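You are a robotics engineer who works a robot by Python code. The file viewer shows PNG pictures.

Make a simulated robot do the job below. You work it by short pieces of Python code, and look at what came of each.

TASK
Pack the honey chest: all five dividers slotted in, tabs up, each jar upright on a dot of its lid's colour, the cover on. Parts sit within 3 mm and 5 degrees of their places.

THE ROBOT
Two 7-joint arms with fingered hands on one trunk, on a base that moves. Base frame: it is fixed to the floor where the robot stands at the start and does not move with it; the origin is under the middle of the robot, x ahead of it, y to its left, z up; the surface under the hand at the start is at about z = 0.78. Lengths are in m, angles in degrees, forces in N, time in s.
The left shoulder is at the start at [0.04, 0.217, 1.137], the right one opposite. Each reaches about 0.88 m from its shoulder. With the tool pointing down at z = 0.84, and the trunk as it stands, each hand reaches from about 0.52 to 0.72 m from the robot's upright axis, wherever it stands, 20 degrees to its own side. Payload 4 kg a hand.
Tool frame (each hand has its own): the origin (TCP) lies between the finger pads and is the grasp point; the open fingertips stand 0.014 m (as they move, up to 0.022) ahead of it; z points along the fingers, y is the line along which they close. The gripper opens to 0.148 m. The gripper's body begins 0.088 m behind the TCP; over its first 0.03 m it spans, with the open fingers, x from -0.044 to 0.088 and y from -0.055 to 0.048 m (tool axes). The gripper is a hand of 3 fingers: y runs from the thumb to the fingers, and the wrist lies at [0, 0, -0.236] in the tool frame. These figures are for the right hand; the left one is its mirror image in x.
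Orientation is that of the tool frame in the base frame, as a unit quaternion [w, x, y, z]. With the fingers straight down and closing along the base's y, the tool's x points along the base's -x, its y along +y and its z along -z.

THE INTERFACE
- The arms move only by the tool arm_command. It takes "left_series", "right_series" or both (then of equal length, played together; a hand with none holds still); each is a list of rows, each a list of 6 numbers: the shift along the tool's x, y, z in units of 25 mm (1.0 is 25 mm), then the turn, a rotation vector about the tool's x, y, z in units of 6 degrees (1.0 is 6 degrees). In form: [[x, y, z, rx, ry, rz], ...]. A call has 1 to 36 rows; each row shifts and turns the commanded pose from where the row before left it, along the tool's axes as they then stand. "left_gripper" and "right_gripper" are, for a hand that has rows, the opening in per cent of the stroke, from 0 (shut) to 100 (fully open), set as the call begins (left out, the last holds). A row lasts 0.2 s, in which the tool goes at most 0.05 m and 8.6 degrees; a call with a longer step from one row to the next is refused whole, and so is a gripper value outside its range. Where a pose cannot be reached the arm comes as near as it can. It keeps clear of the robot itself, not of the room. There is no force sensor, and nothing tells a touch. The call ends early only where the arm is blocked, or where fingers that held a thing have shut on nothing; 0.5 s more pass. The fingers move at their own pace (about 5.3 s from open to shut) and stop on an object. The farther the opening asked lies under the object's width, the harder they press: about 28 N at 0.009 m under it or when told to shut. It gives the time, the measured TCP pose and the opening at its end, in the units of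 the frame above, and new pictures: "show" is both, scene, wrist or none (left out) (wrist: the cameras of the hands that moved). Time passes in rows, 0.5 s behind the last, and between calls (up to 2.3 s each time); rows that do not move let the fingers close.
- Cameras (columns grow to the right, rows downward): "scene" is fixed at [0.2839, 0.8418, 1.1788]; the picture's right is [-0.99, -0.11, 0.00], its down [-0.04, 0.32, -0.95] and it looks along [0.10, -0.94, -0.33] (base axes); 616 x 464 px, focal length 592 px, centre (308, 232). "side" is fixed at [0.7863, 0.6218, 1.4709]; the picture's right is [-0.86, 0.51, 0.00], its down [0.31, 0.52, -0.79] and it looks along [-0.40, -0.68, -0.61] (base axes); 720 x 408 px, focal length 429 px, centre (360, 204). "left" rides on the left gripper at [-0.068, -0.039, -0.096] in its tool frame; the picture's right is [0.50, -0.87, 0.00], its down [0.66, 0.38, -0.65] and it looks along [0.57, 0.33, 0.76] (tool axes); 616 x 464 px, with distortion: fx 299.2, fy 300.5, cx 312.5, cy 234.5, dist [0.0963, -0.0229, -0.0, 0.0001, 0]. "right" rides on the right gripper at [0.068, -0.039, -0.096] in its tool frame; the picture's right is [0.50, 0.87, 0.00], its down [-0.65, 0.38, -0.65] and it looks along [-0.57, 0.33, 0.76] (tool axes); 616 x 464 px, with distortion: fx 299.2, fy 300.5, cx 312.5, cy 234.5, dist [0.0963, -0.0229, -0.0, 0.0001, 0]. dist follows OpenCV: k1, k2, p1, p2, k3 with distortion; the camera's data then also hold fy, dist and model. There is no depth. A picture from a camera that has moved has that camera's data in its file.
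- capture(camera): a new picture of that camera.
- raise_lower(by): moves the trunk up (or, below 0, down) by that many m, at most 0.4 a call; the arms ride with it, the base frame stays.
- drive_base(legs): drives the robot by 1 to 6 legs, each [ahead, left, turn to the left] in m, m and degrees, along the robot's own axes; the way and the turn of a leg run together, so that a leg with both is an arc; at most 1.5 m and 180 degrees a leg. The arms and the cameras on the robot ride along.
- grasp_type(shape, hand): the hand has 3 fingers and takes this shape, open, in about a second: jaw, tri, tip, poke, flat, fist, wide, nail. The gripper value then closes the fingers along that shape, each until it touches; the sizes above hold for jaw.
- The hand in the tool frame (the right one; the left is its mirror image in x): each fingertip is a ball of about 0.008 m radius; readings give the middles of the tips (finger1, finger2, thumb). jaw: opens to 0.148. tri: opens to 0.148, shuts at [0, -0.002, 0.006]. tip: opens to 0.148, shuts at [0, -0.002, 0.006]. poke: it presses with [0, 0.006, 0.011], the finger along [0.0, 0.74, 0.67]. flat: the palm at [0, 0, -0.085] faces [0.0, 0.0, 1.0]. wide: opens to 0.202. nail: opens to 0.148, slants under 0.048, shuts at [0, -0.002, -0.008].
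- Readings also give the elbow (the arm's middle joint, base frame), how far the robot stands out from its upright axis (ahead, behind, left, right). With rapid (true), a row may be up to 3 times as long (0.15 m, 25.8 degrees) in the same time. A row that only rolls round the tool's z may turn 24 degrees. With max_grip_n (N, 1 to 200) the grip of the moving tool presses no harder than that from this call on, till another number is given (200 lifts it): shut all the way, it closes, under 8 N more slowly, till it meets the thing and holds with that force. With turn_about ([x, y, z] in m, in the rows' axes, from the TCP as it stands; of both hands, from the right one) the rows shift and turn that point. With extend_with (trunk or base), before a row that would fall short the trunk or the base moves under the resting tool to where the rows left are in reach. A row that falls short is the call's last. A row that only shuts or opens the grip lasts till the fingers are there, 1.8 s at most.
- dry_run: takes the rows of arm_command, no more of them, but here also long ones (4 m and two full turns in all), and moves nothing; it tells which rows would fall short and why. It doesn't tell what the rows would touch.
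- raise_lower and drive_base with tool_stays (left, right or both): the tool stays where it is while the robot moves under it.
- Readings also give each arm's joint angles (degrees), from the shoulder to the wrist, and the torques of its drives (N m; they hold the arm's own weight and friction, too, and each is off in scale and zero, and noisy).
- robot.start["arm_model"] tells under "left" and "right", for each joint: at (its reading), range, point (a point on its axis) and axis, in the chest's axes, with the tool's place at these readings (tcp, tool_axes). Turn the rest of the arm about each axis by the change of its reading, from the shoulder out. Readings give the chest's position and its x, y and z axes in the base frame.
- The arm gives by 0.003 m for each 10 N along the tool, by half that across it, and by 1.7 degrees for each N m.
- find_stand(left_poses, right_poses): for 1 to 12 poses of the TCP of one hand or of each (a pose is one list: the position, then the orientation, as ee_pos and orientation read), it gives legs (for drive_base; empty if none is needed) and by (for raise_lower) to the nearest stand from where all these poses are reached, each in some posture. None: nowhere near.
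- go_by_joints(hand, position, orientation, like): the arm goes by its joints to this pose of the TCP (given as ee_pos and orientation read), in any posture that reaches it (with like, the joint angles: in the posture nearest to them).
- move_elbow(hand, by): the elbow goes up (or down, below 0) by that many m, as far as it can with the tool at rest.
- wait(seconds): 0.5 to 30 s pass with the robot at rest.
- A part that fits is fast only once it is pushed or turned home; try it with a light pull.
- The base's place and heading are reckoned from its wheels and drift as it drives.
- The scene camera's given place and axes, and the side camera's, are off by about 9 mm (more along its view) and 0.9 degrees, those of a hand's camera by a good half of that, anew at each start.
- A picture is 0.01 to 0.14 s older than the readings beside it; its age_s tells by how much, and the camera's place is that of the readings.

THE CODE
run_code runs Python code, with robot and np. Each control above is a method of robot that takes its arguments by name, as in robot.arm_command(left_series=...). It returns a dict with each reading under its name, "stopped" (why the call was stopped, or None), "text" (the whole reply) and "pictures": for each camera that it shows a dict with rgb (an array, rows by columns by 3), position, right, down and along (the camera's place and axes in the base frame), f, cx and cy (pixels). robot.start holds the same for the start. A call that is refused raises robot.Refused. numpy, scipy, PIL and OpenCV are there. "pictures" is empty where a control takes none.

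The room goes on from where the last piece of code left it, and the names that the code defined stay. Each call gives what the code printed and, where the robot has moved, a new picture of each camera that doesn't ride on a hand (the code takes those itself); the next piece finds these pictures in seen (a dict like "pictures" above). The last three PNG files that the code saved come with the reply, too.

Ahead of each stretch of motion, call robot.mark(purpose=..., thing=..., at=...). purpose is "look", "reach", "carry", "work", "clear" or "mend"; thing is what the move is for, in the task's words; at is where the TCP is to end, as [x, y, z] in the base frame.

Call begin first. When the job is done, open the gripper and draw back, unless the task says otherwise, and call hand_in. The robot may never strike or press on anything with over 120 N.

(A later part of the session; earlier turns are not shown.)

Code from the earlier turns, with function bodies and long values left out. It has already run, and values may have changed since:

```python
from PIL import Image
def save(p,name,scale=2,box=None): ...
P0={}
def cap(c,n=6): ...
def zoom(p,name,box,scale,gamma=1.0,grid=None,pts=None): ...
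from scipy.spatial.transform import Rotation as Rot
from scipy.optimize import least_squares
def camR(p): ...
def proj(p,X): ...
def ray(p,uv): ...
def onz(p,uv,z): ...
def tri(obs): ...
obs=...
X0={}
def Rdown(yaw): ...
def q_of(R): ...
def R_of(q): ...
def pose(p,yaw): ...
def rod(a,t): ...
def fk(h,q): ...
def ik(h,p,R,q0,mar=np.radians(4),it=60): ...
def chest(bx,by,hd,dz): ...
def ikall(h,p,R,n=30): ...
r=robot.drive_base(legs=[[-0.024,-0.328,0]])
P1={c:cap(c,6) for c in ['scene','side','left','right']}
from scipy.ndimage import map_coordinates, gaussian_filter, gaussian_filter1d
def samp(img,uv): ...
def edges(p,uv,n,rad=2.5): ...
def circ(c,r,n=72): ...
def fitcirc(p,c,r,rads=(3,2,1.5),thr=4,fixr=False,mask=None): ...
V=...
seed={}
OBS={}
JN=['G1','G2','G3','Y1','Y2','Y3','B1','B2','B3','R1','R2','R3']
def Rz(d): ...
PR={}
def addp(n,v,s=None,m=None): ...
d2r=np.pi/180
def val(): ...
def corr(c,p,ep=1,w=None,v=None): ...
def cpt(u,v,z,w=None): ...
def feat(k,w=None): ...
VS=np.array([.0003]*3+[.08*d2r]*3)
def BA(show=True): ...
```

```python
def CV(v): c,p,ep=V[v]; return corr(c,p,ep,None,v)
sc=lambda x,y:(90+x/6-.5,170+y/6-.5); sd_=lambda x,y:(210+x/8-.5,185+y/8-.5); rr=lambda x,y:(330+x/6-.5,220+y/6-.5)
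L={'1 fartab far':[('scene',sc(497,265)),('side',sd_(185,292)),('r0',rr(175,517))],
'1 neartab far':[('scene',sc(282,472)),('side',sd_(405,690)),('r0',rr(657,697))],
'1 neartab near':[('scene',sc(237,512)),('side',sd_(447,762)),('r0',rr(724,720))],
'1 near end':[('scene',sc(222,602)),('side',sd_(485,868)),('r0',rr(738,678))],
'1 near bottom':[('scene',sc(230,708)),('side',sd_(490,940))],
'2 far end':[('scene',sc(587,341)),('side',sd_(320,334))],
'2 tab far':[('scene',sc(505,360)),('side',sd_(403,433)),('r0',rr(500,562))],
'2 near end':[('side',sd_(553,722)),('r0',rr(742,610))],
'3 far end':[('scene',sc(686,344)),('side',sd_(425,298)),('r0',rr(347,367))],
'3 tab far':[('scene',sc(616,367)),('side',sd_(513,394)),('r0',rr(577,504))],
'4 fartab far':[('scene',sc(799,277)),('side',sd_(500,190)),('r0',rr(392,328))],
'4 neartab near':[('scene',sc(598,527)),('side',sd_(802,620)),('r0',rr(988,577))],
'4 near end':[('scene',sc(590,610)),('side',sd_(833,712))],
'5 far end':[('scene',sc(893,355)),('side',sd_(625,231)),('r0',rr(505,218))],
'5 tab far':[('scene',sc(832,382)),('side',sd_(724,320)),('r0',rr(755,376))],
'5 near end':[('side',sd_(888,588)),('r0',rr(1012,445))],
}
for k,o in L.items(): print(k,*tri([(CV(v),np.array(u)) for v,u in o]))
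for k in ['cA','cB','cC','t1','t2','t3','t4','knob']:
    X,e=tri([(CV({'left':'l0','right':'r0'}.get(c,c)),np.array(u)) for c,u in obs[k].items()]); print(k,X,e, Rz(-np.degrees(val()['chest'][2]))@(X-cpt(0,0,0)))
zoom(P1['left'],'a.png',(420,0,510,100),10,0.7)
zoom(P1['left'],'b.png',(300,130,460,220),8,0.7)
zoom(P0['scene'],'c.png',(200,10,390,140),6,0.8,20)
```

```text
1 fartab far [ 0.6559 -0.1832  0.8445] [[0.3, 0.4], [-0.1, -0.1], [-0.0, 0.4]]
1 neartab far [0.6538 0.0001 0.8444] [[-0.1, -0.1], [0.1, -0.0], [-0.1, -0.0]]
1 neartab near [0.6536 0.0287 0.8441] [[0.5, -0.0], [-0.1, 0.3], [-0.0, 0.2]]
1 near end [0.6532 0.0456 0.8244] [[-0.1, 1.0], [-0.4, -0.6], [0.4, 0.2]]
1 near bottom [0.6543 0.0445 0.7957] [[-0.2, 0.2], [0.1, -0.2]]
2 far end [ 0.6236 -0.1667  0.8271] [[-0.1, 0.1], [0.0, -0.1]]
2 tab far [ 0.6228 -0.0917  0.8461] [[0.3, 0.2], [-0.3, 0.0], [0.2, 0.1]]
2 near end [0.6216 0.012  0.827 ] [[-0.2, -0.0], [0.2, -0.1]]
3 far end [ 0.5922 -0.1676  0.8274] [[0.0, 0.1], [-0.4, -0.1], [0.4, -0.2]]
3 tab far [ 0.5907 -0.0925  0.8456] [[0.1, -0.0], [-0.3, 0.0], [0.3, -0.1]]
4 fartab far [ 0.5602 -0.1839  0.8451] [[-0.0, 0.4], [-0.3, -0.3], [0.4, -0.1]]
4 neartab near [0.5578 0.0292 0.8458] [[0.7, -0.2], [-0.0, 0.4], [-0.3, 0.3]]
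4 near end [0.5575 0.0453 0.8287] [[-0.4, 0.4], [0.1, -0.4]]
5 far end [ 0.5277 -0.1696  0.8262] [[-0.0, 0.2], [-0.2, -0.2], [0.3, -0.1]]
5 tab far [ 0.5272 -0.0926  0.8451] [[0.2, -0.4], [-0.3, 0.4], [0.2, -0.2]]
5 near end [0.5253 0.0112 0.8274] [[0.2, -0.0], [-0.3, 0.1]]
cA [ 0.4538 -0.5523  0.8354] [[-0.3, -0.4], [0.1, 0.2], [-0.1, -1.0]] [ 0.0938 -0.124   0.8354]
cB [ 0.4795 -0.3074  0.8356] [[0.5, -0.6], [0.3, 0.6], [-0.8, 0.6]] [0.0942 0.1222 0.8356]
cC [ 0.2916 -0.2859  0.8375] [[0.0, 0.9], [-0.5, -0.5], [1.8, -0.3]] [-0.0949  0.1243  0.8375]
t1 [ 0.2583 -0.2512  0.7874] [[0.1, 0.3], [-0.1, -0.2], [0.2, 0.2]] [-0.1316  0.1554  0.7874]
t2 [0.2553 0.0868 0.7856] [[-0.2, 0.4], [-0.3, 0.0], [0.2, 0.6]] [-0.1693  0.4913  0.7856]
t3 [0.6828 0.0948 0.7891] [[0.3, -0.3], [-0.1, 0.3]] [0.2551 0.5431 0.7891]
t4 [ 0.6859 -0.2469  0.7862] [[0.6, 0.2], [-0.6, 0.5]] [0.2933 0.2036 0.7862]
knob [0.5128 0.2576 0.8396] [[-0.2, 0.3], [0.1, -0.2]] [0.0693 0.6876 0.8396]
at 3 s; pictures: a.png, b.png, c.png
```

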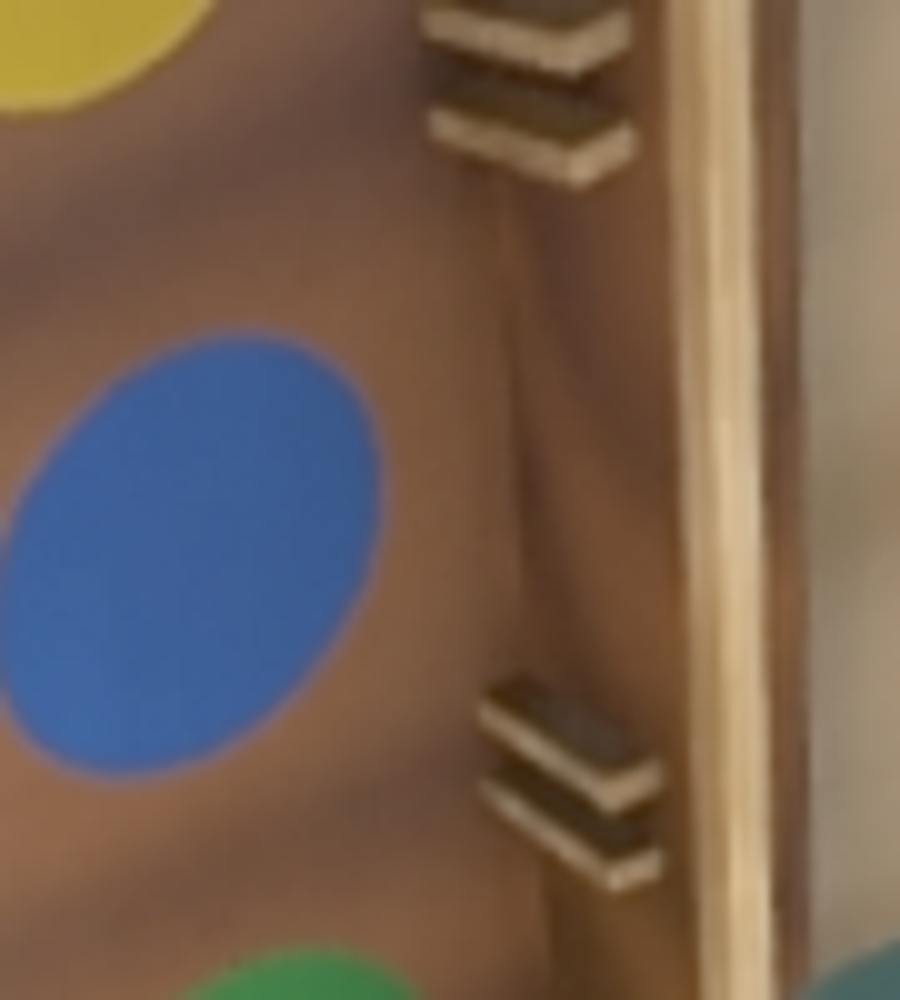

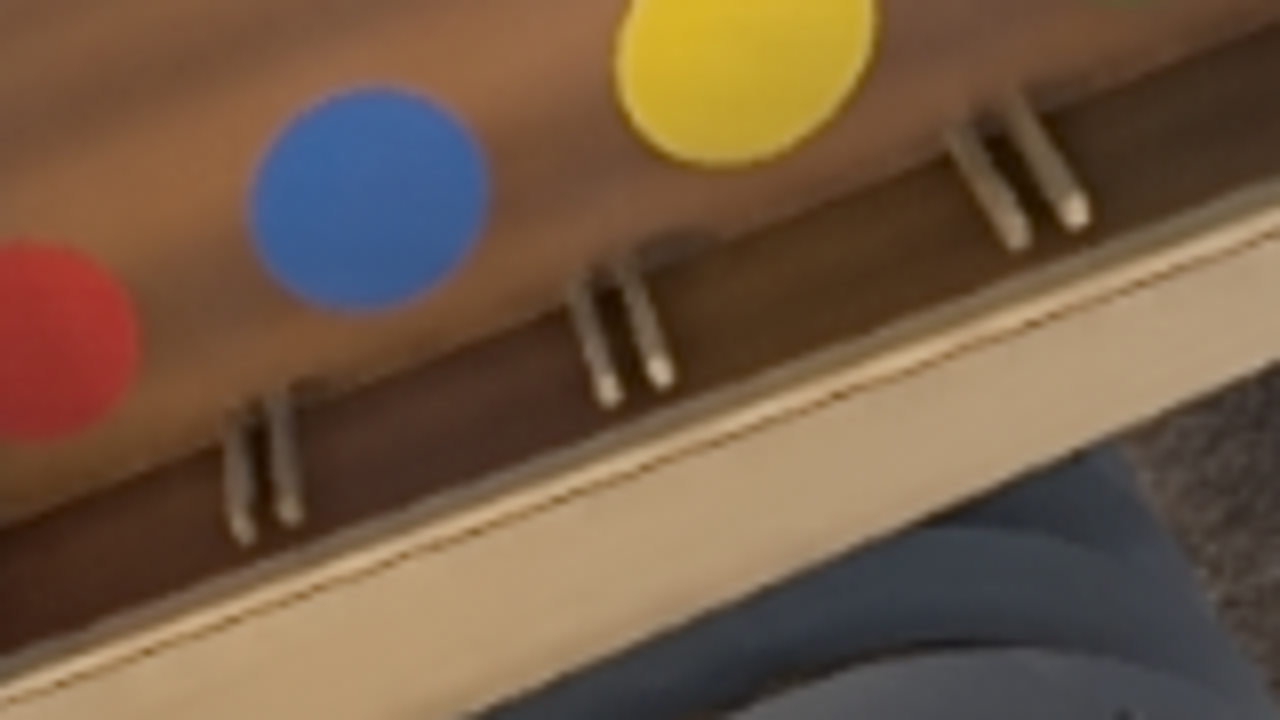

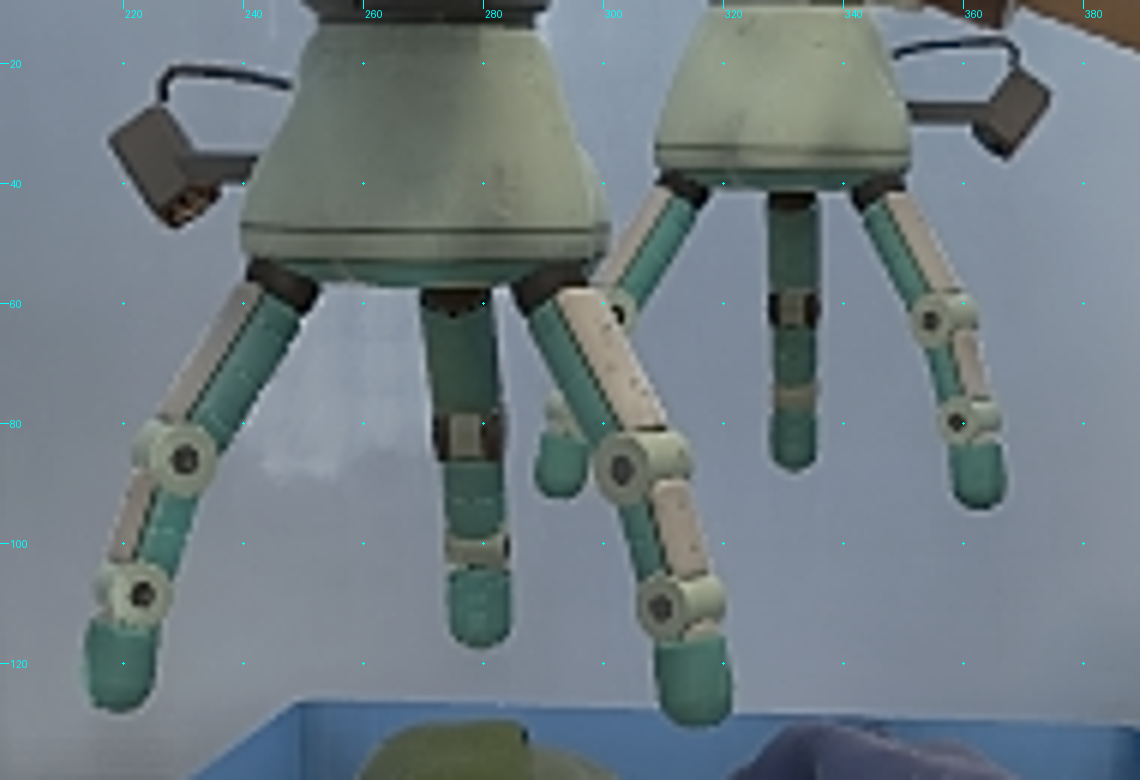

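```python
ST=dict(r)
def meas(r,h='left'): return np.array(r[h+'_ee_pos']),R_of(r[h+'_orientation'])
CMD={h:meas(r,h) for h in ['left','right']}
def yawof(R): return np.degrees(np.arctan2(R[1,1],R[0,1]))-90
def plan(h,wps,v=0.04,w=8.0,blend=0.04,acc=2.0,start=None,vend=None):
    # wps: (pos, R or yaw [,speed of the leg that ends here])
    p0,R0=start or CMD[h]; Ps=[np.array(p0,float)]; Rs=[R0]; Vs=[]
    for x in wps:
        Ps.append(np.array(x[0],float)); Rs.append(Rs[-1] if x[1] is None else (x[1] if np.ndim(x[1])==2 else Rdown(x[1]))); Vs.append(x[2] if len(x)>2 else v)
    rv=[np.zeros(3)]+[Rot.from_matrix(R@R0.T).as_rotvec() for R in Rs[1:]]
    Q=np.c_[Ps,rv]; ln=[max(np.linalg.norm(Q[i+1,:3]-Q[i,:3]),1e-6) for i in range(len(Q)-1)]
    D=[Q[0]];S=[Vs[0]]; cur=Q[0]
    for i in range(1,len(Q)):
        if i<len(Q)-1:
            b=blend[i-1] if np.ndim(blend) else blend
            a=Q[i]+(Q[i-1]-Q[i])*min(b/ln[i-1],.5); c=Q[i]+(Q[i+1]-Q[i])*min(b/ln[i],.5)
        else: a=Q[i]
        for t in np.linspace(0,1,60)[1:]: D.append(cur+(a-cur)*t); S.append(Vs[i-1])
        if i<len(Q)-1:
            for t in np.linspace(0,1,40)[1:]: D.append((1-t)**2*a+2*t*(1-t)*Q[i]+t*t*c); S.append(Vs[i-1]*(1-t)+Vs[i]*t)
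            cur=c
    D=np.array(D); S=np.array(S); dd=np.diff(D,axis=0)
    ds=np.maximum(np.linalg.norm(dd[:,:3],axis=1)/S[1:],np.degrees(np.linalg.norm(dd[:,3:],axis=1))/w)+1e-9
    s=np.r_[0,np.cumsum(ds)]; n=1
    while True:
        k=np.arange(n); wt=np.minimum(1,np.minimum(k+1,n-k)/(acc+.5))
        if wt.sum()>=s[-1]: break
        n+=1
    si=np.cumsum(wt)/wt.sum()*s[-1]
    X=np.array([np.interp(si,s,D[:,j]) for j in range(6)]).T
    return [(x[:3],Rot.from_rotvec(x[3:]).as_matrix()@R0) for x in X]
def torows(h,poses):
    p,R=CMD[h]; rows=[]
    for p2,R2 in poses:
        rows.append([float(x) for x in np.r_[R.T@(p2-p)/0.025,np.degrees(Rot.from_matrix(R.T@R2).as_rotvec())/6]]); p,R=p2,R2
    return rows
LOG=[]
def report(r,h='left'):
    p,R=meas(r,h); e=np.degrees(Rot.from_matrix(R@CMD[h][1].T).as_rotvec())
    print('t',r['time'],'pos',p,'err mm',((p-CMD[h][0])*1e3).round(1),'deg',e.round(2),'w',r[h+'_width'],'stop',r['stopped'])
    print('   q',r[h+'_joint angles'],'tq',r[h+'_joint torques'],'trunk',r['chest position'][2])
def run(poses,h='left',width=None,**kw):
    global ST
    a={h+'_series':torows(h,poses)}
    if width is not None: a[h+'_gripper']=float(width/0.148*100)
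    r=robot.arm_command(**a,**kw); ST=r; CMD[h]=poses[-1]; LOG.append((CMD[h],r)); report(r,h)
    if r['stopped'] or 'short' in r['text']:
        print(r['text']); raise RuntimeError('stopped')
    return r
def go(wps,h='left',width=None,pre=0,post=0,grip=None,**kw):
    ps=plan(h,wps,**kw); ps=[CMD[h]]*pre+ps+[ps[-1]]*post
    return run(ps,h,width,**({} if grip is None else dict(max_grip_n=grip)))
def dry(wps,h='left',**kw):
    ps=plan(h,wps,**kw); print(len(ps),'rows:',robot.dry_run(**{h+'_series':torows(h,ps)})['text'])
dry([((0.51,-0.28,0.95),75),((0.655,-0.0775,0.89),90.6),((0.655,-0.0775,0.82),90.6)])
robot.mark(purpose='reach',thing='first long divider',at=[0.652,-0.0775,0.825])
r=go([((0.51,-0.28,0.95),75)],width=0.09)
p=cap('left',4); V['l2']=('left',p,1); save(p,'l.png'); print(r['left_fingertips'])
```

```text
19 rows: every row is in reach
left fingertips at the last pose, as now bent (base frame): [[0.612, -0.005, 0.813], [0.614, -0.147, 0.814], [0.736, -0.074, 0.814]]
t 6.1 pos [ 0.5089 -0.2782  0.9504] err mm [-1.1  1.8  0.4] deg [ 0.07 -0.09 -0.37] w 0.0908 stop None
   q [95.3, 17.5, -88.8, 85.2, -123.0, 113.9, 15.3] tq [20.38, 0.09, 5.29, -1.04, -0.26, -0.01, 0.05] trunk 1.1353
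[[-0.0461, 0.0262, 0.0061], [0.0442, 0.0269, 0.0058], [0.0009, -0.0526, 0.0056]]
at 6 s; pictures: scene, side, l.png
```

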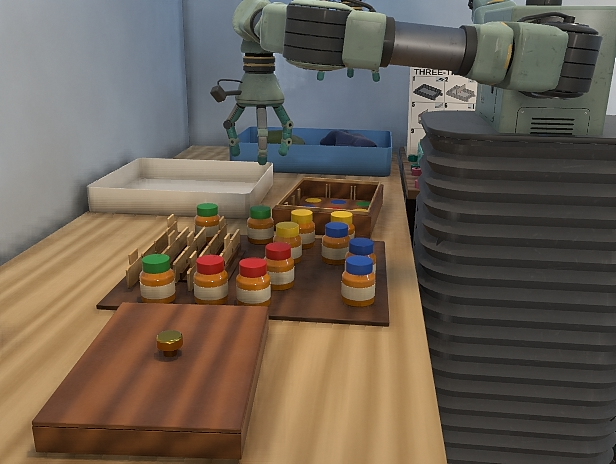

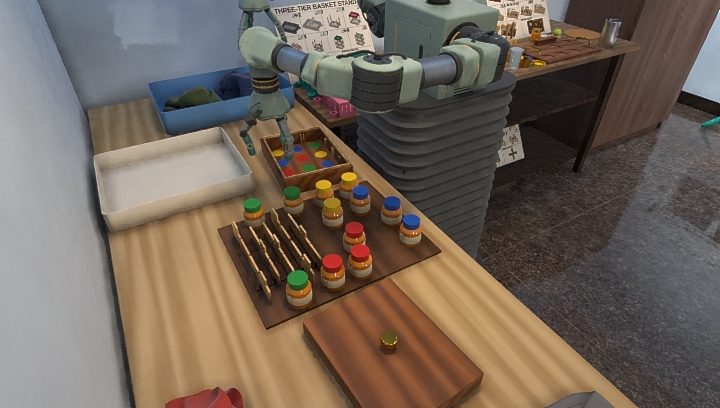

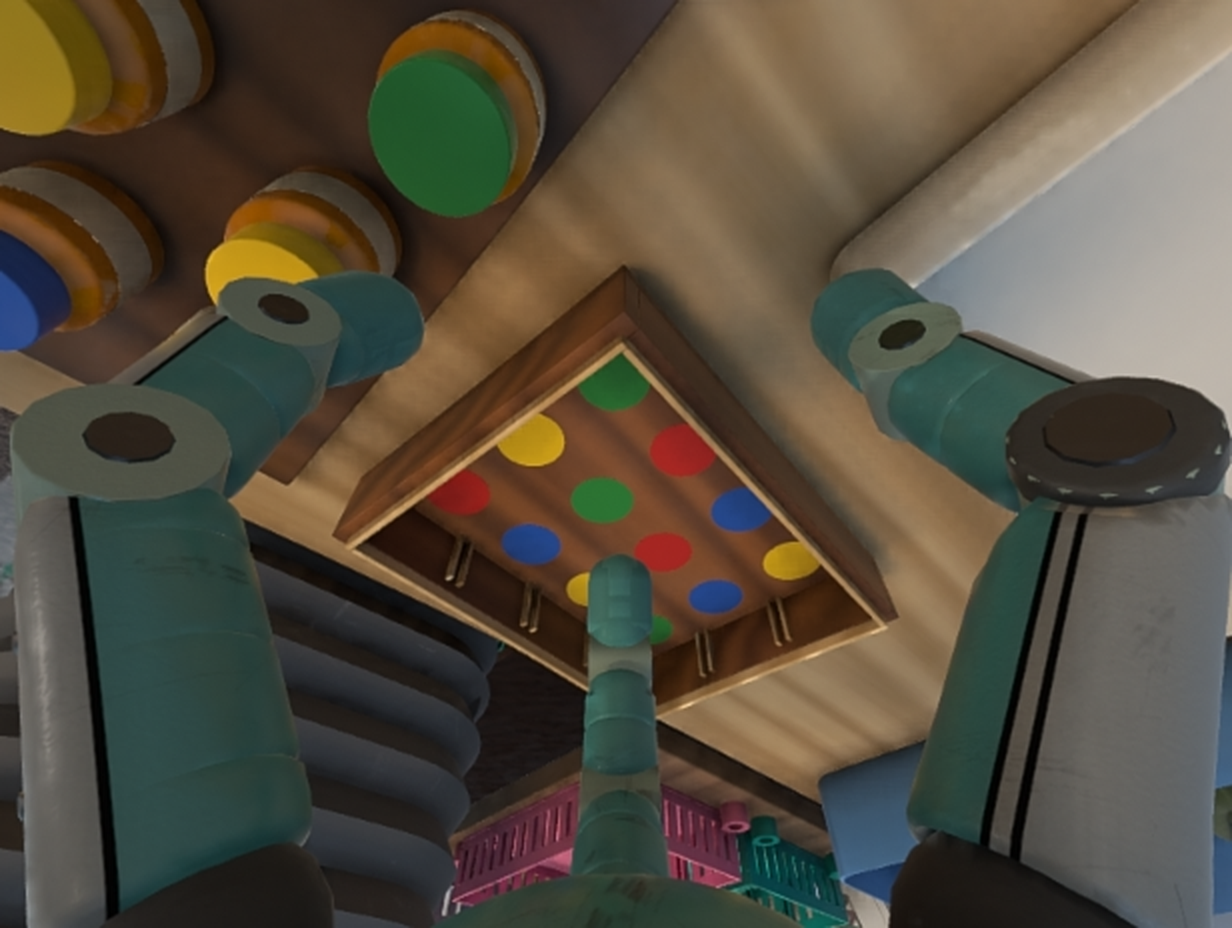

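```python
def now(h='left'):
    global ST
    r=robot.capture(camera=h); 
    if h+'_ee_pos' in r: ST=r; report(r,h)
    else: print(r.keys())
    return r
_=now()
DN=['d%d%d'%(i,j) for i in range(3) for j in range(4)]
RD,RL=0.019,0.0198
def addobs(v,keys,nmin=45,rads=(5,3,1.5)):
    q=CV(v)
    for k in keys:
        X=feat(k); u=proj(q,X)[0]
        if (X-q['position'])@q['along']<0.05 or not(-10<u[0]<626 and -10<u[1]<474): continue
        f=fitcirc(q,X,RD if k[0]=='d' else RL,rads=rads)
        if f is None: continue
        ok=f['n']>=nmin
        print(k,'d mm',((f['c']-X)*1e3).round(1)[:2],'r',round(f['r']*1e3,2),f['n'],round(f['rms'],2),'' if ok else 'rej')
        if ok: OBS[(v,k)]=f['uv']
addobs('l2',['d13','d12','d02','d11','d10','d20','d21','d22','G2'])
BA()
```

```text
dict_keys(['stopped', 'text', 'taken', 'pictures'])
d13 d mm [ 3.2 -2.3] r 18.86 53 0.15 
d12 d mm [ 3.2 -1.8] r 18.81 72 0.07 
d02 d mm [ 3.4 -1.8] r 18.97 72 0.1 
d11 d mm [ 3.1 -1.7] r 18.87 65 0.12 
d10 d mm [ 3.2 -1.5] r 18.79 72 0.05 
d20 d mm [ 2.8 -1.8] r 19.02 55 0.15 
d21 d mm [ 3.  -1.9] r 18.85 57 0.15 
d22 d mm [ 2.7 -2. ] r 18.86 56 0.16 
G2 d mm [ 3.4 -2.8] r 19.88 51 0.22 
scene 13 rms 0.06 max 0.13 R1
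side 21 rms 0.13 max 0.48 d21
r0 14 rms 0.04 max 0.09 d23
l0 7 rms 0.04 max 0.08 B1
l1 15 rms 0.04 max 0.08 d00
r1 5 rms 0.04 max 0.08 d22
l2 9 rms 0.08 max 0.18 d22
m_scene [-0.0113  0.0021 -0.0064  0.0011  0.005  -0.0125] +- [0.0042 0.0033 0.0057 0.0012 0.0035 0.0016]
i_scene [-0.0003 -0.     -0.0169 -0.0052 -0.    ] +- [0.002  0.0001 0.498  0.4987 0.0001]
m_side [ 0.0008  0.0012 -0.0101  0.0062 -0.0074 -0.0096] +- [0.0037 0.003  0.0058 0.0017 0.0032 0.0026]
i_side [ 0.0012 -0.      0.1596  0.1255 -0.    ] +- [0.0021 0.0001 0.5041 0.5022 0.0001]
m_left [ 0.0008  0.0003 -0.0092 -0.0001  0.0032  0.0057] +- [0.001  0.0023 0.0029 0.0028 0.0028 0.0029]
i_left [-0.0015 -0.      0.2863  0.0819  0.0005] +- [0.0031 0.0017 0.4094 0.8021 0.0028]
m_right [-0.0008 -0.0002  0.0084 -0.0074  0.0039 -0.0015] +- [0.0023 0.0025 0.0036 0.0029 0.0031 0.0031]
i_right [-0.0007  0.0002 -0.0762  0.4327 -0.0009] +- [0.0034 0.0017 0.4286 0.886  0.0026]
odo [-0.0003 -0.0003  0.0001] +- [0.0012 0.0017 0.0016]
chest [ 0.3761 -0.4193 -0.1034] +- [0.0007 0.0009 0.0036]
pitch [0.0613] +- [0.0003]
zdot [0.7883] +- [0.0034]
zlid [0.854] +- [0.0033]
G1 [ 0.6028 -0.2139] +- [0.0011 0.001 ]
G2 [ 0.4993 -0.2146] +- [0.0007 0.0007]
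G3 [0.6035 0.064 ] +- [0.0017 0.0018]
Y1 [ 0.4181 -0.2009] +- [0.0006 0.0006]
Y2 [ 0.3435 -0.2009] +- [0.0006 0.0007]
Y3 [ 0.4337 -0.1211] +- [0.0008 0.0009]
B1 [ 0.3482 -0.1321] +- [0.0008 0.0009]
B2 [ 0.3036 -0.0547] +- [0.001  0.0013]
B3 [0.3045 0.0274] +- [0.0013 0.0015]
R1 [ 0.4327 -0.0132] +- [0.0011 0.0013]
R2 [0.4587 0.0584] +- [0.0013 0.0016]
R3 [0.5236 0.0566] +- [0.0014 0.0016]
at 6 s; pictures: none, as the robot has not moved
```

```python
def toolpose(p,h='left'):
    sx=1 if h=='left' else -1
    a=np.array([0.568*sx,0.328,0.755]); rt=np.array([0.5,-0.866*sx,0]); 
    M=MNT[h] if h in MNT else None
    R=camR(p)@M[1].T; return p['position']-R@M[0],R
MNT={}
pp,RR=meas(robot.start); print(RR.T@(P0['left']['position']-pp),(RR.T@camR(P0['left'])).T)
RR=R_of([-0.001,0.001,1.0,0.002]); print(RR.T@(P1['left']['position']-[0.4247,-0.3928,1.0475]),(RR.T@camR(P1['left'])).T)
pp,RR=meas(r); print(RR.T@(p['position']-pp),(RR.T@camR(p)).T)
r=go([((0.60,-0.15,0.915),86),((0.655,-0.077,0.875),90.6)],width=0.022,v=0.03)
p=cap('left',6); V['l3']=('left',p,1); save(p,'l.png'); print(r['left_fingertips'])
pp,RR=meas(r); print(RR.T@(p['position']-pp),(RR.T@camR(p)).T)
S3=cap('scene',3); zoom(S3,'a.png',(90,100,250,310),5,0.8,20)
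```

```text
[-0.0676 -0.0392 -0.0954] [[ 0.501  -0.8655  0.0001]
 [ 0.655   0.3791 -0.6537]
 [ 0.5657  0.3275  0.7568]]
[-0.0668 -0.0377 -0.0953] [[ 0.5007 -0.8656 -0.0012]
 [ 0.6541  0.3792 -0.6545]
 [ 0.567   0.3269  0.7561]]
[-0.0674 -0.0397 -0.0952] [[ 0.501  -0.8654  0.0018]
 [ 0.6553  0.378  -0.6539]
 [ 0.5652  0.3288  0.7566]]
t 9.6 pos [ 0.6536 -0.0739  0.8748] err mm [-1.4  3.1 -0.2] deg [ 0.16  0.   -0.11] w 0.0216 stop None
   q [89.1, 17.9, -94.7, 33.4, -119.2, 104.4, -16.8] tq [22.87, -0.28, 2.96, -1.2, -0.36, -0.05, 0.06] trunk 1.1343
[[-0.0161, 0.0089, 0.0061], [0.017, 0.0102, 0.0054], [-0.0002, -0.0182, 0.0055]]
[-0.0669 -0.0405 -0.096 ] [[ 0.5009 -0.8655  0.    ]
 [ 0.6535  0.3782 -0.6556]
 [ 0.5674  0.3284  0.7551]]
at 10 s; pictures: scene, side, l.png, a.png
```

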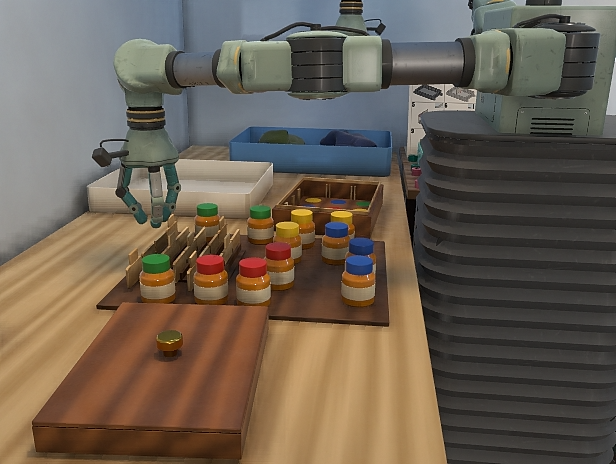

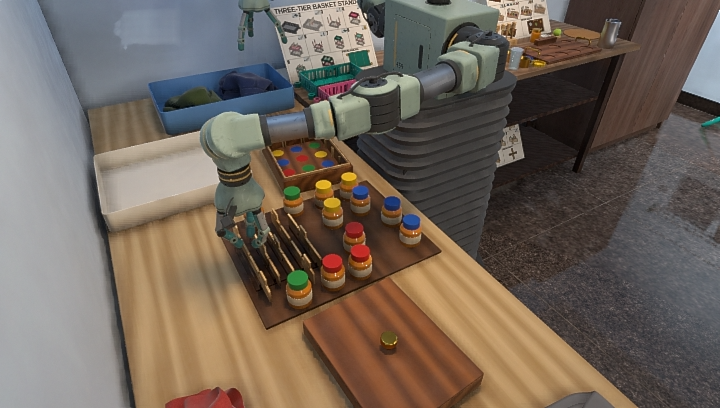

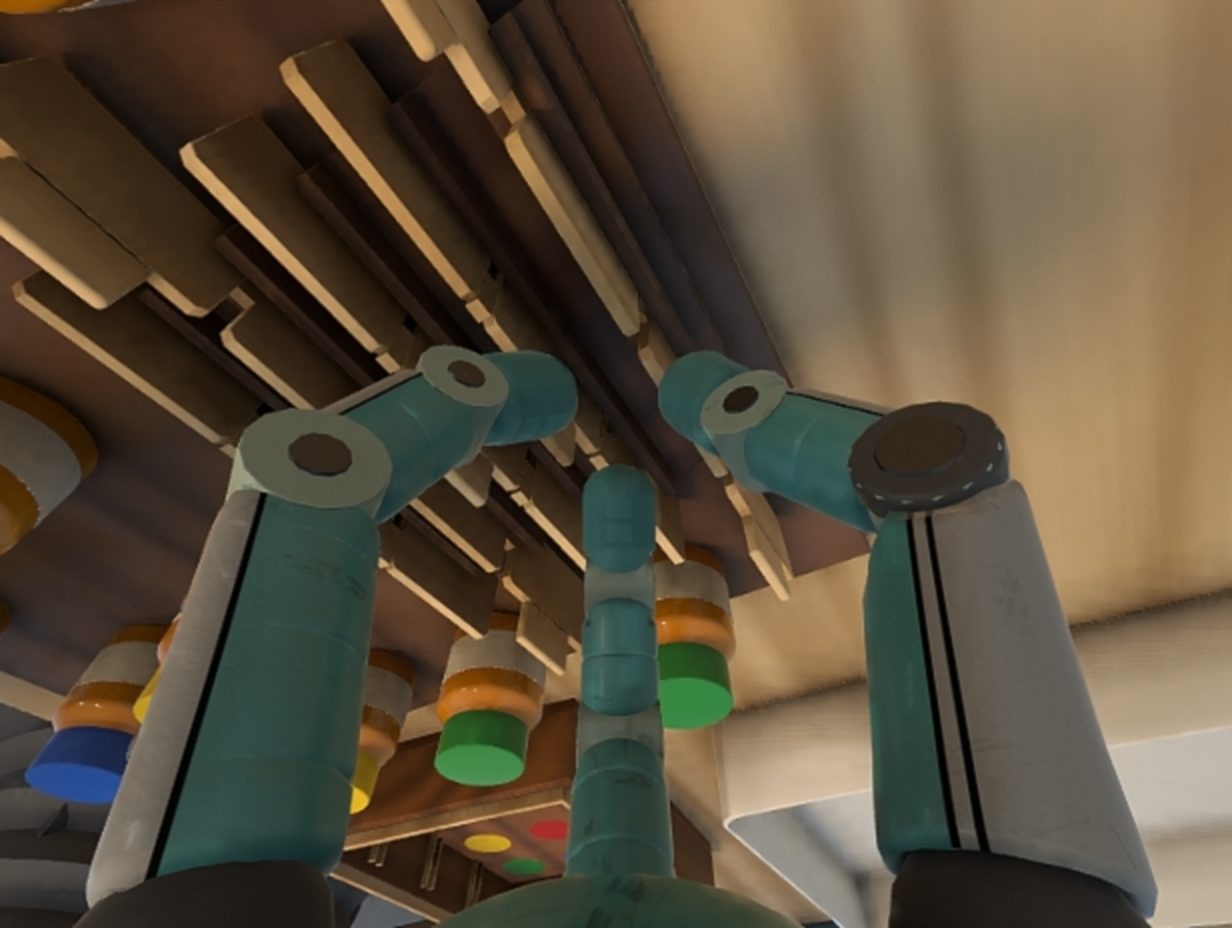

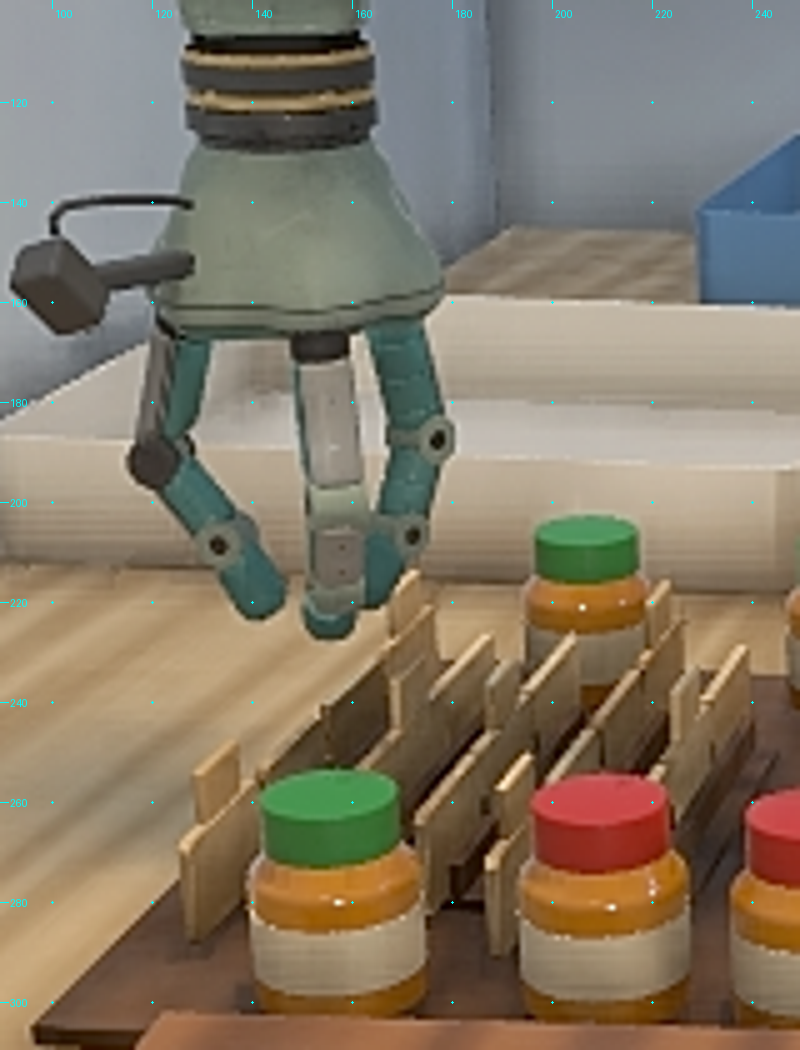

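```python
el=np.arctan2(0.0955+0.0,0.078)
def mkM(sx):
    rad=np.array([-np.cos(30*d2r)*sx,-.5,0]); ca,sa=0.7559,0.6547
    al=-rad*sa+np.array([0,0,ca]); dn=-rad*ca-np.array([0,0,sa]); rt=np.cross(dn,al)
    M=np.array([rt,dn,al]).T; M/=np.linalg.norm(M,axis=0); return rad*0.078+np.array([0,0,-0.0955]),M
MNT={'left':mkM(1),'right':mkM(-1)}; print(MNT['left'][1].T)
def showpose(p,h='left'):
    x,R=toolpose(p,h); print('tool',x,'err',((x-CMD[h][0])*1e3).round(1),np.degrees(Rot.from_matrix(R@CMD[h][1].T).as_rotvec()).round(2))
showpose(V['l3'][1])
VS=np.array([.0005]*3+[.1*d2r]*3)
for n in PR:
    if n[:2]=='v_': PR[n][2]=VS
addobs('l3',['G1','G2','B1','d01','d00'],nmin=40)
BA(2)
def sphere_sil(q,c,r,n=40):
    d=c-q['position']; L=np.linalg.norm(d); d/=L; a=np.cross(d,[0,0,1.]); a/=np.linalg.norm(a); b=np.cross(d,a); t=np.arange(n)*2*np.pi/n
    return proj(q,c-d*r*r/L+r*np.sqrt(1-r*r/L/L)*(np.outer(np.cos(t),a)+np.outer(np.sin(t),b)))
FD=np.array([[-.866,.5,0],[.866,.5,0],[0,-1,0]])
def toolcam(h,p):
    q=dict(p); q['position']=MNT[h][0]; q['right'],q['down'],q['along']=MNT[h][1].T; return corr(h,q)
q=toolcam('left',V['l3'][1]); print(q['position'])
zoom(q,'a.png',(200,150,420,310),6,0.7,20,np.concatenate([sphere_sil(q,f*0.0188+[0,0,.006],.008) for f in FD]))
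q=toolcam('left',V['l2'][1])
zoom(q,'b.png',(100,110,500,340),3.5,0.7,20,np.concatenate([sphere_sil(q,f*0.053+[0,0,.006],.008) for f in FD]))
q=corr('scene',S3); x,R=toolpose(V['l3'][1])
zoom(q,'c.png',(110,160,190,235),14,0.8,10,np.concatenate([sphere_sil(q,x+R@(f*0.0188+[0,0,.006]),.008) for f in FD]))
```

```text
[[ 0.5    -0.866   0.    ]
 [ 0.6546  0.3779 -0.6547]
 [ 0.567   0.3273  0.7559]]
tool [ 0.6549 -0.0746  0.8754] err [-0.1  2.4  0.4] [ 0.1   0.04 -0.17]
G1 d mm [-0.4 -3. ] r 20.11 43 0.17 
G2 d mm [-1.3 -3.2] r 20.21 70 0.16 
B1 d mm [-1.3 -3.2] r 20.75 51 0.23 
d01 d mm [-1.8 -4.4] r 19.22 72 0.1 
d00 d mm [-1.8 -4.2] r 18.6 71 0.16 
scene 13 rms 0.06 max 0.14 R2
side 21 rms 0.13 max 0.47 d21
r0 14 rms 0.05 max 0.10 Y1
l0 7 rms 0.04 max 0.07 R1
l1 15 rms 0.05 max 0.11 B1
r1 5 rms 0.04 max 0.07 d22
l2 9 rms 0.08 max 0.22 d22
l3 5 rms 0.06 max 0.09 G2
m_scene [-0.0142  0.001  -0.0008  0.001   0.0072 -0.0119] +- [0.0029 0.0032 0.0039 0.0012 0.0027 0.0013]
i_scene [-0.0003 -0.     -0.0312 -0.0103  0.    ] +- [0.002  0.0001 0.4982 0.4987 0.0001]
m_side [-0.0027  0.0006 -0.0052  0.0064 -0.0054 -0.0085] +- [0.0027 0.0029 0.0043 0.0017 0.0026 0.0021]
i_side [ 0.0012 -0.      0.1315  0.1216 -0.    ] +- [0.0021 0.0001 0.5009 0.5019 0.0001]
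m_left [ 0.0007  0.0003 -0.0088 -0.001   0.0015  0.0076] +- [0.001  0.0023 0.0027 0.0024 0.0022 0.0022]
i_left [-0.0005  0.0005  0.0085  0.4307 -0.0014] +- [0.0026 0.0017 0.3677 0.7008 0.0022]
m_right [ 0.0011  0.      0.0092 -0.0069  0.0026  0.0001] +- [0.002  0.0025 0.0033 0.0029 0.0029 0.0026]
i_right [-0.0008 -0.0001 -0.1383  0.3247 -0.0003] +- [0.0034 0.0017 0.4217 0.8833 0.0026]
odo [ 0.0004 -0.0016  0.0002] +- [0.0011 0.0014 0.0018]
chest [ 0.3762 -0.4189 -0.1056] +- [0.0008 0.0009 0.0026]
pitch [0.0611] +- [0.0002]
zdot [0.7892] +- [0.0034]
zlid [0.8547] +- [0.0033]
G1 [ 0.6025 -0.2147] +- [0.0008 0.0009]
G2 [ 0.4993 -0.2152] +- [0.0007 0.0007]
G3 [0.6037 0.0617] +- [0.0011 0.0012]
Y1 [ 0.4186 -0.2016] +- [0.0006 0.0007]
Y2 [ 0.3443 -0.2014] +- [0.0006 0.0007]
Y3 [ 0.4342 -0.1221] +- [0.0006 0.0007]
B1 [ 0.3492 -0.133 ] +- [0.0006 0.0007]
B2 [ 0.3049 -0.0558] +- [0.0007 0.0009]
B3 [0.306  0.0258] +- [0.0009 0.001 ]
R1 [ 0.4335 -0.0148] +- [0.0007 0.0009]
R2 [0.4596 0.0564] +- [0.0009 0.001 ]
R3 [0.5242 0.0544] +- [0.0009 0.0011]
v_l0 [ 0.     -0.0002 -0.0006 -0.0006 -0.0001 -0.0001] +- [0.0005 0.0005 0.0005 0.0016 0.0016 0.0015]
v_r0 [-0.      0.0002 -0.0001  0.0001  0.0002  0.0003] +- [0.0005 0.0005 0.0005 0.0014 0.0016 0.0015]
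v_l1 [ 0.      0.0002  0.0001  0.0002 -0.0003 -0.0005] +- [0.0005 0.0005 0.0004 0.0013 0.0014 0.0011]
v_r1 [ 0.     -0.0002  0.      0.     -0.0004 -0.0003] +- [0.0005 0.0005 0.0005 0.0014 0.0016 0.0015]
v_l2 [-0.0001 -0.0003  0.0004 -0.0006  0.0009  0.001 ] +- [0.0004 0.0005 0.0004 0.0014 0.0014 0.0011]
v_l3 [-0.      0.0003  0.      0.0003 -0.0005 -0.0005] +- [0.0005 0.0005 0.0004 0.0013 0.0014 0.0011]
[-0.072  -0.0424 -0.1023]
at 10 s; pictures: a.png, b.png, c.png
```

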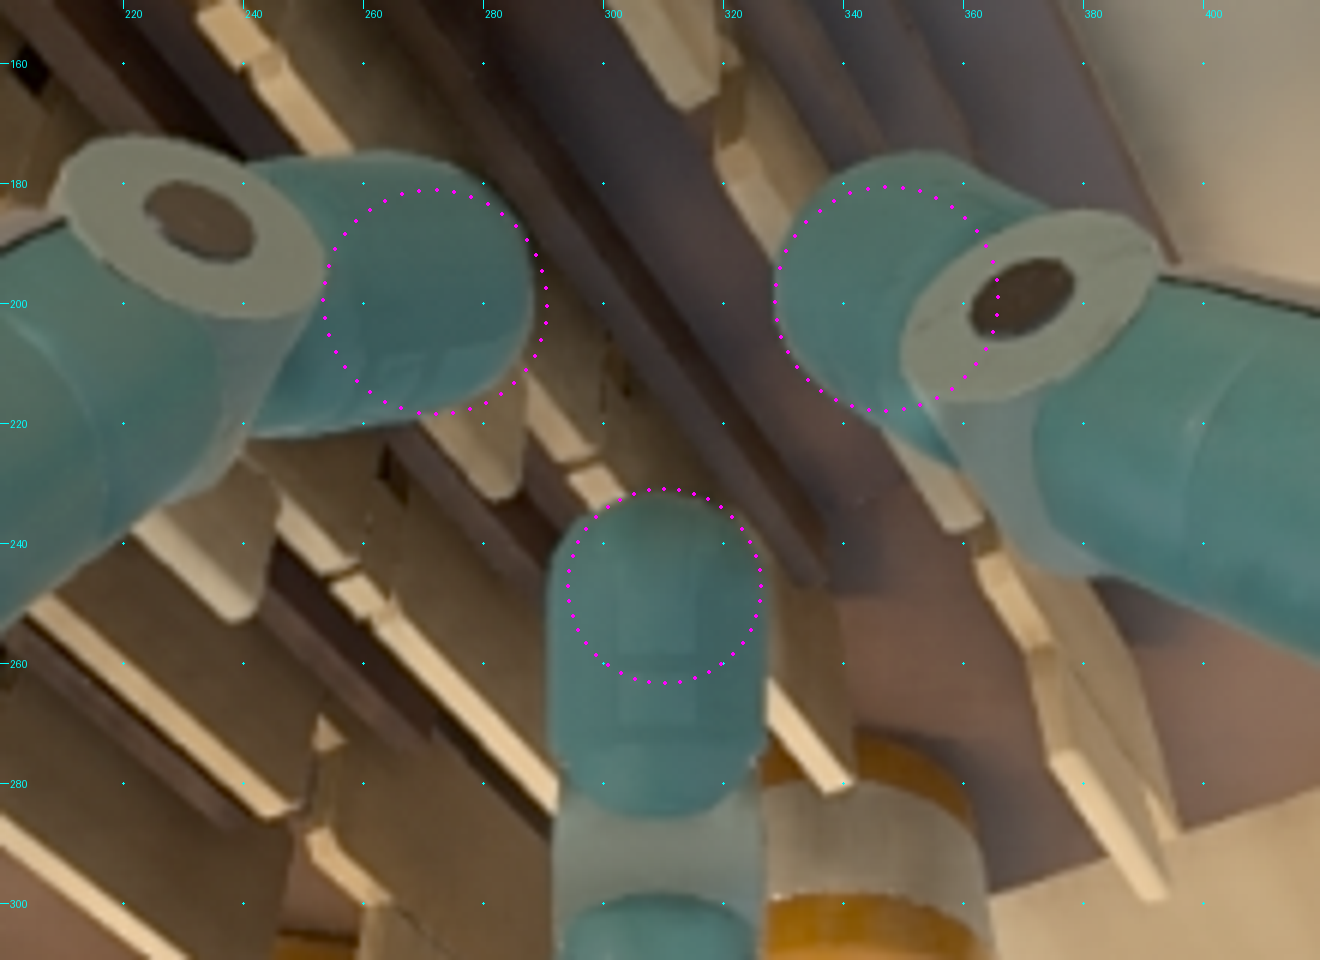

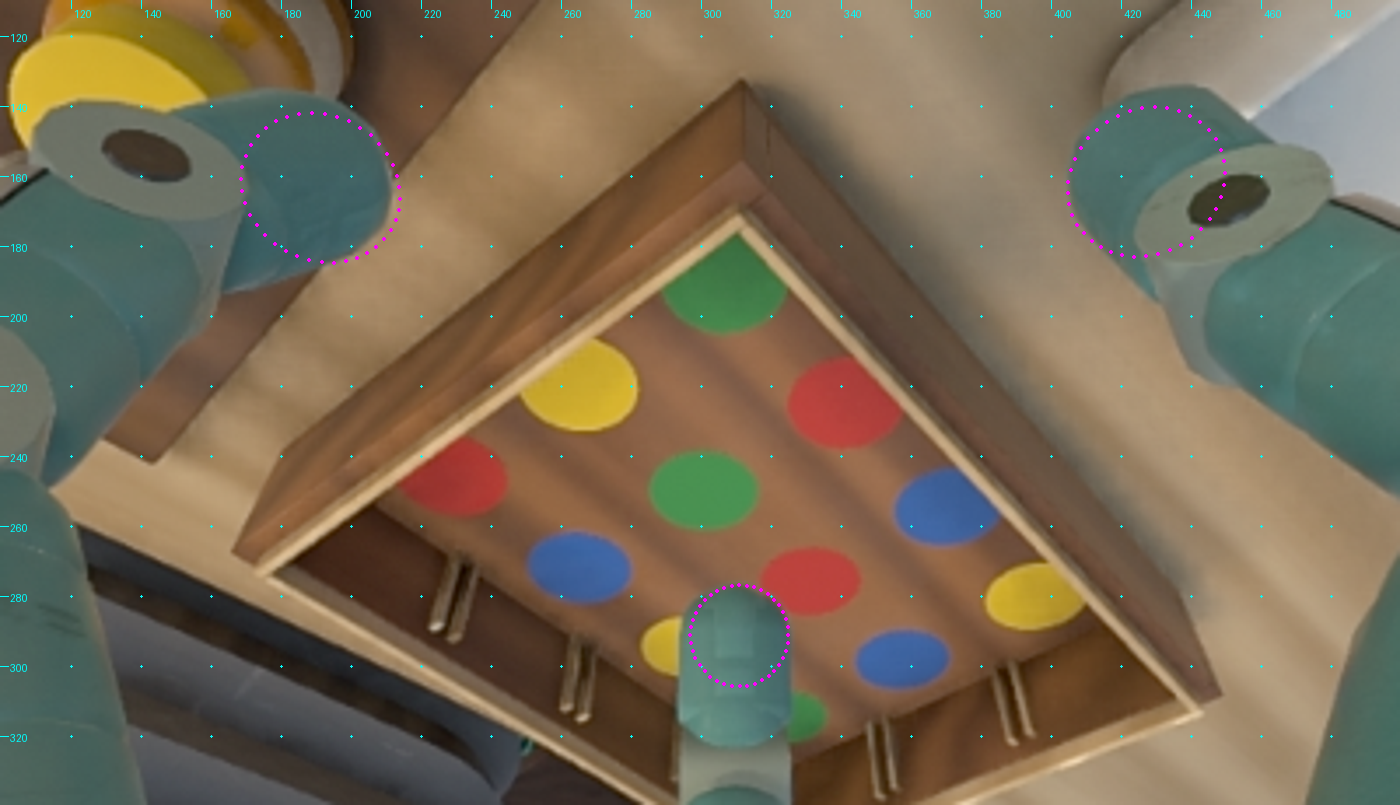

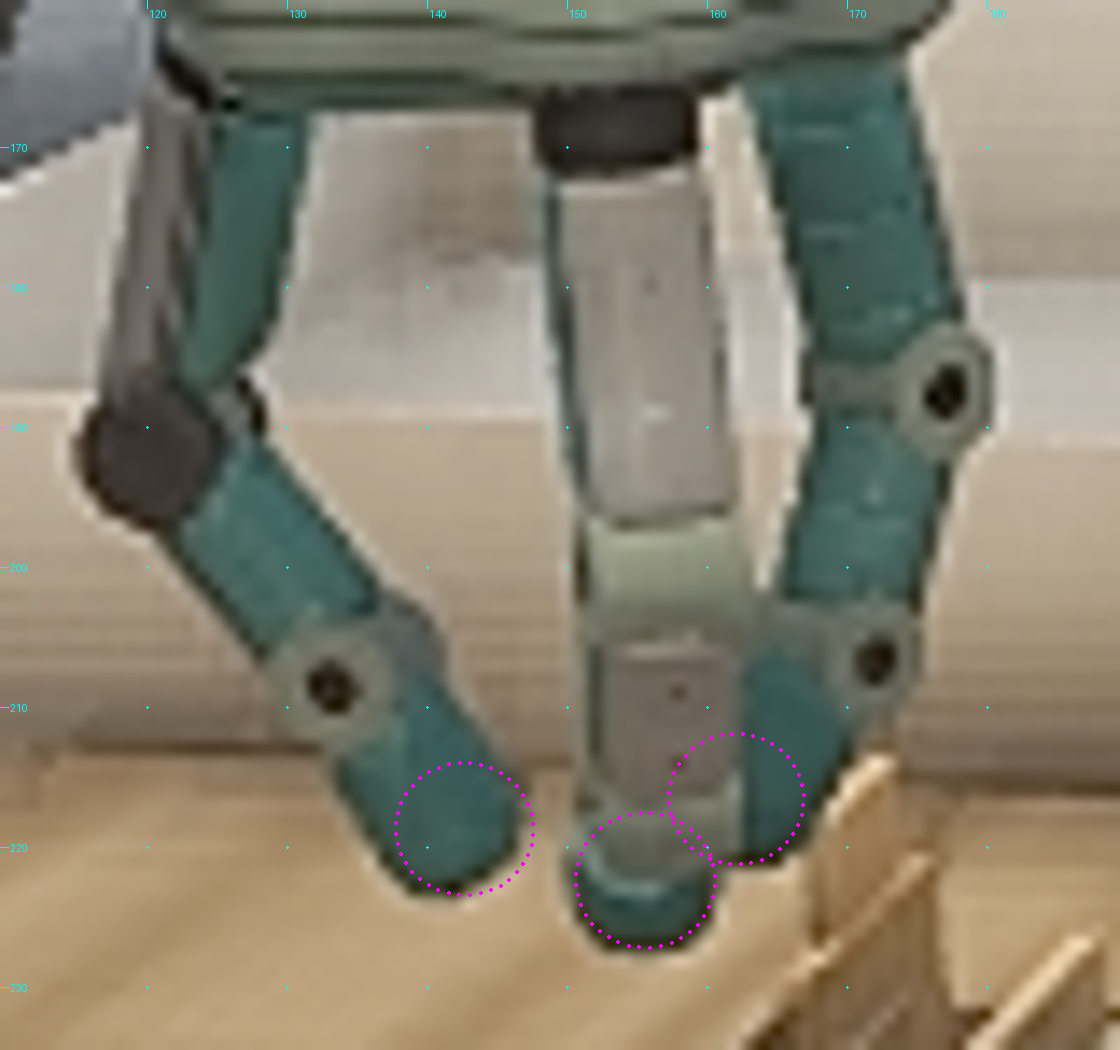

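```python
from PIL import ImageDraw
def overlay(q,name,box,scale,segs,gamma=0.7,grid=None,col='cyan',step=0.002):
    zoom(q,name,box,scale,gamma,grid); im=Image.open(name); d=ImageDraw.Draw(im)
    for sg in segs:
        a,b=np.array(sg[0]),np.array(sg[1]); n=max(2,int(np.linalg.norm(b-a)/step)+1); X=a+np.linspace(0,1,n)[:,None]*(b-a)
        c=(X-q['position'])@camR(q); X=X[(c[:,2]>0.02)&(np.hypot(c[:,0],c[:,1])<1.5*c[:,2])]
        if len(X)==0: continue
        for u in proj(q,X):
            x=(u[0]+.5-box[0])*scale;y=(u[1]+.5-box[1])*scale; d.rectangle([x-.6,y-.6,x+.6,y+.6],fill=sg[2] if len(sg)>2 else col)
    im.save(name)
q=CV('l3')
zoom(q,'a.png',(120,0,340,190),6,0.7,20)
zoom(q,'b.png',(0,0,220,240),5,0.7,20)
```

```text
at 10 s; pictures: a.png, b.png
```

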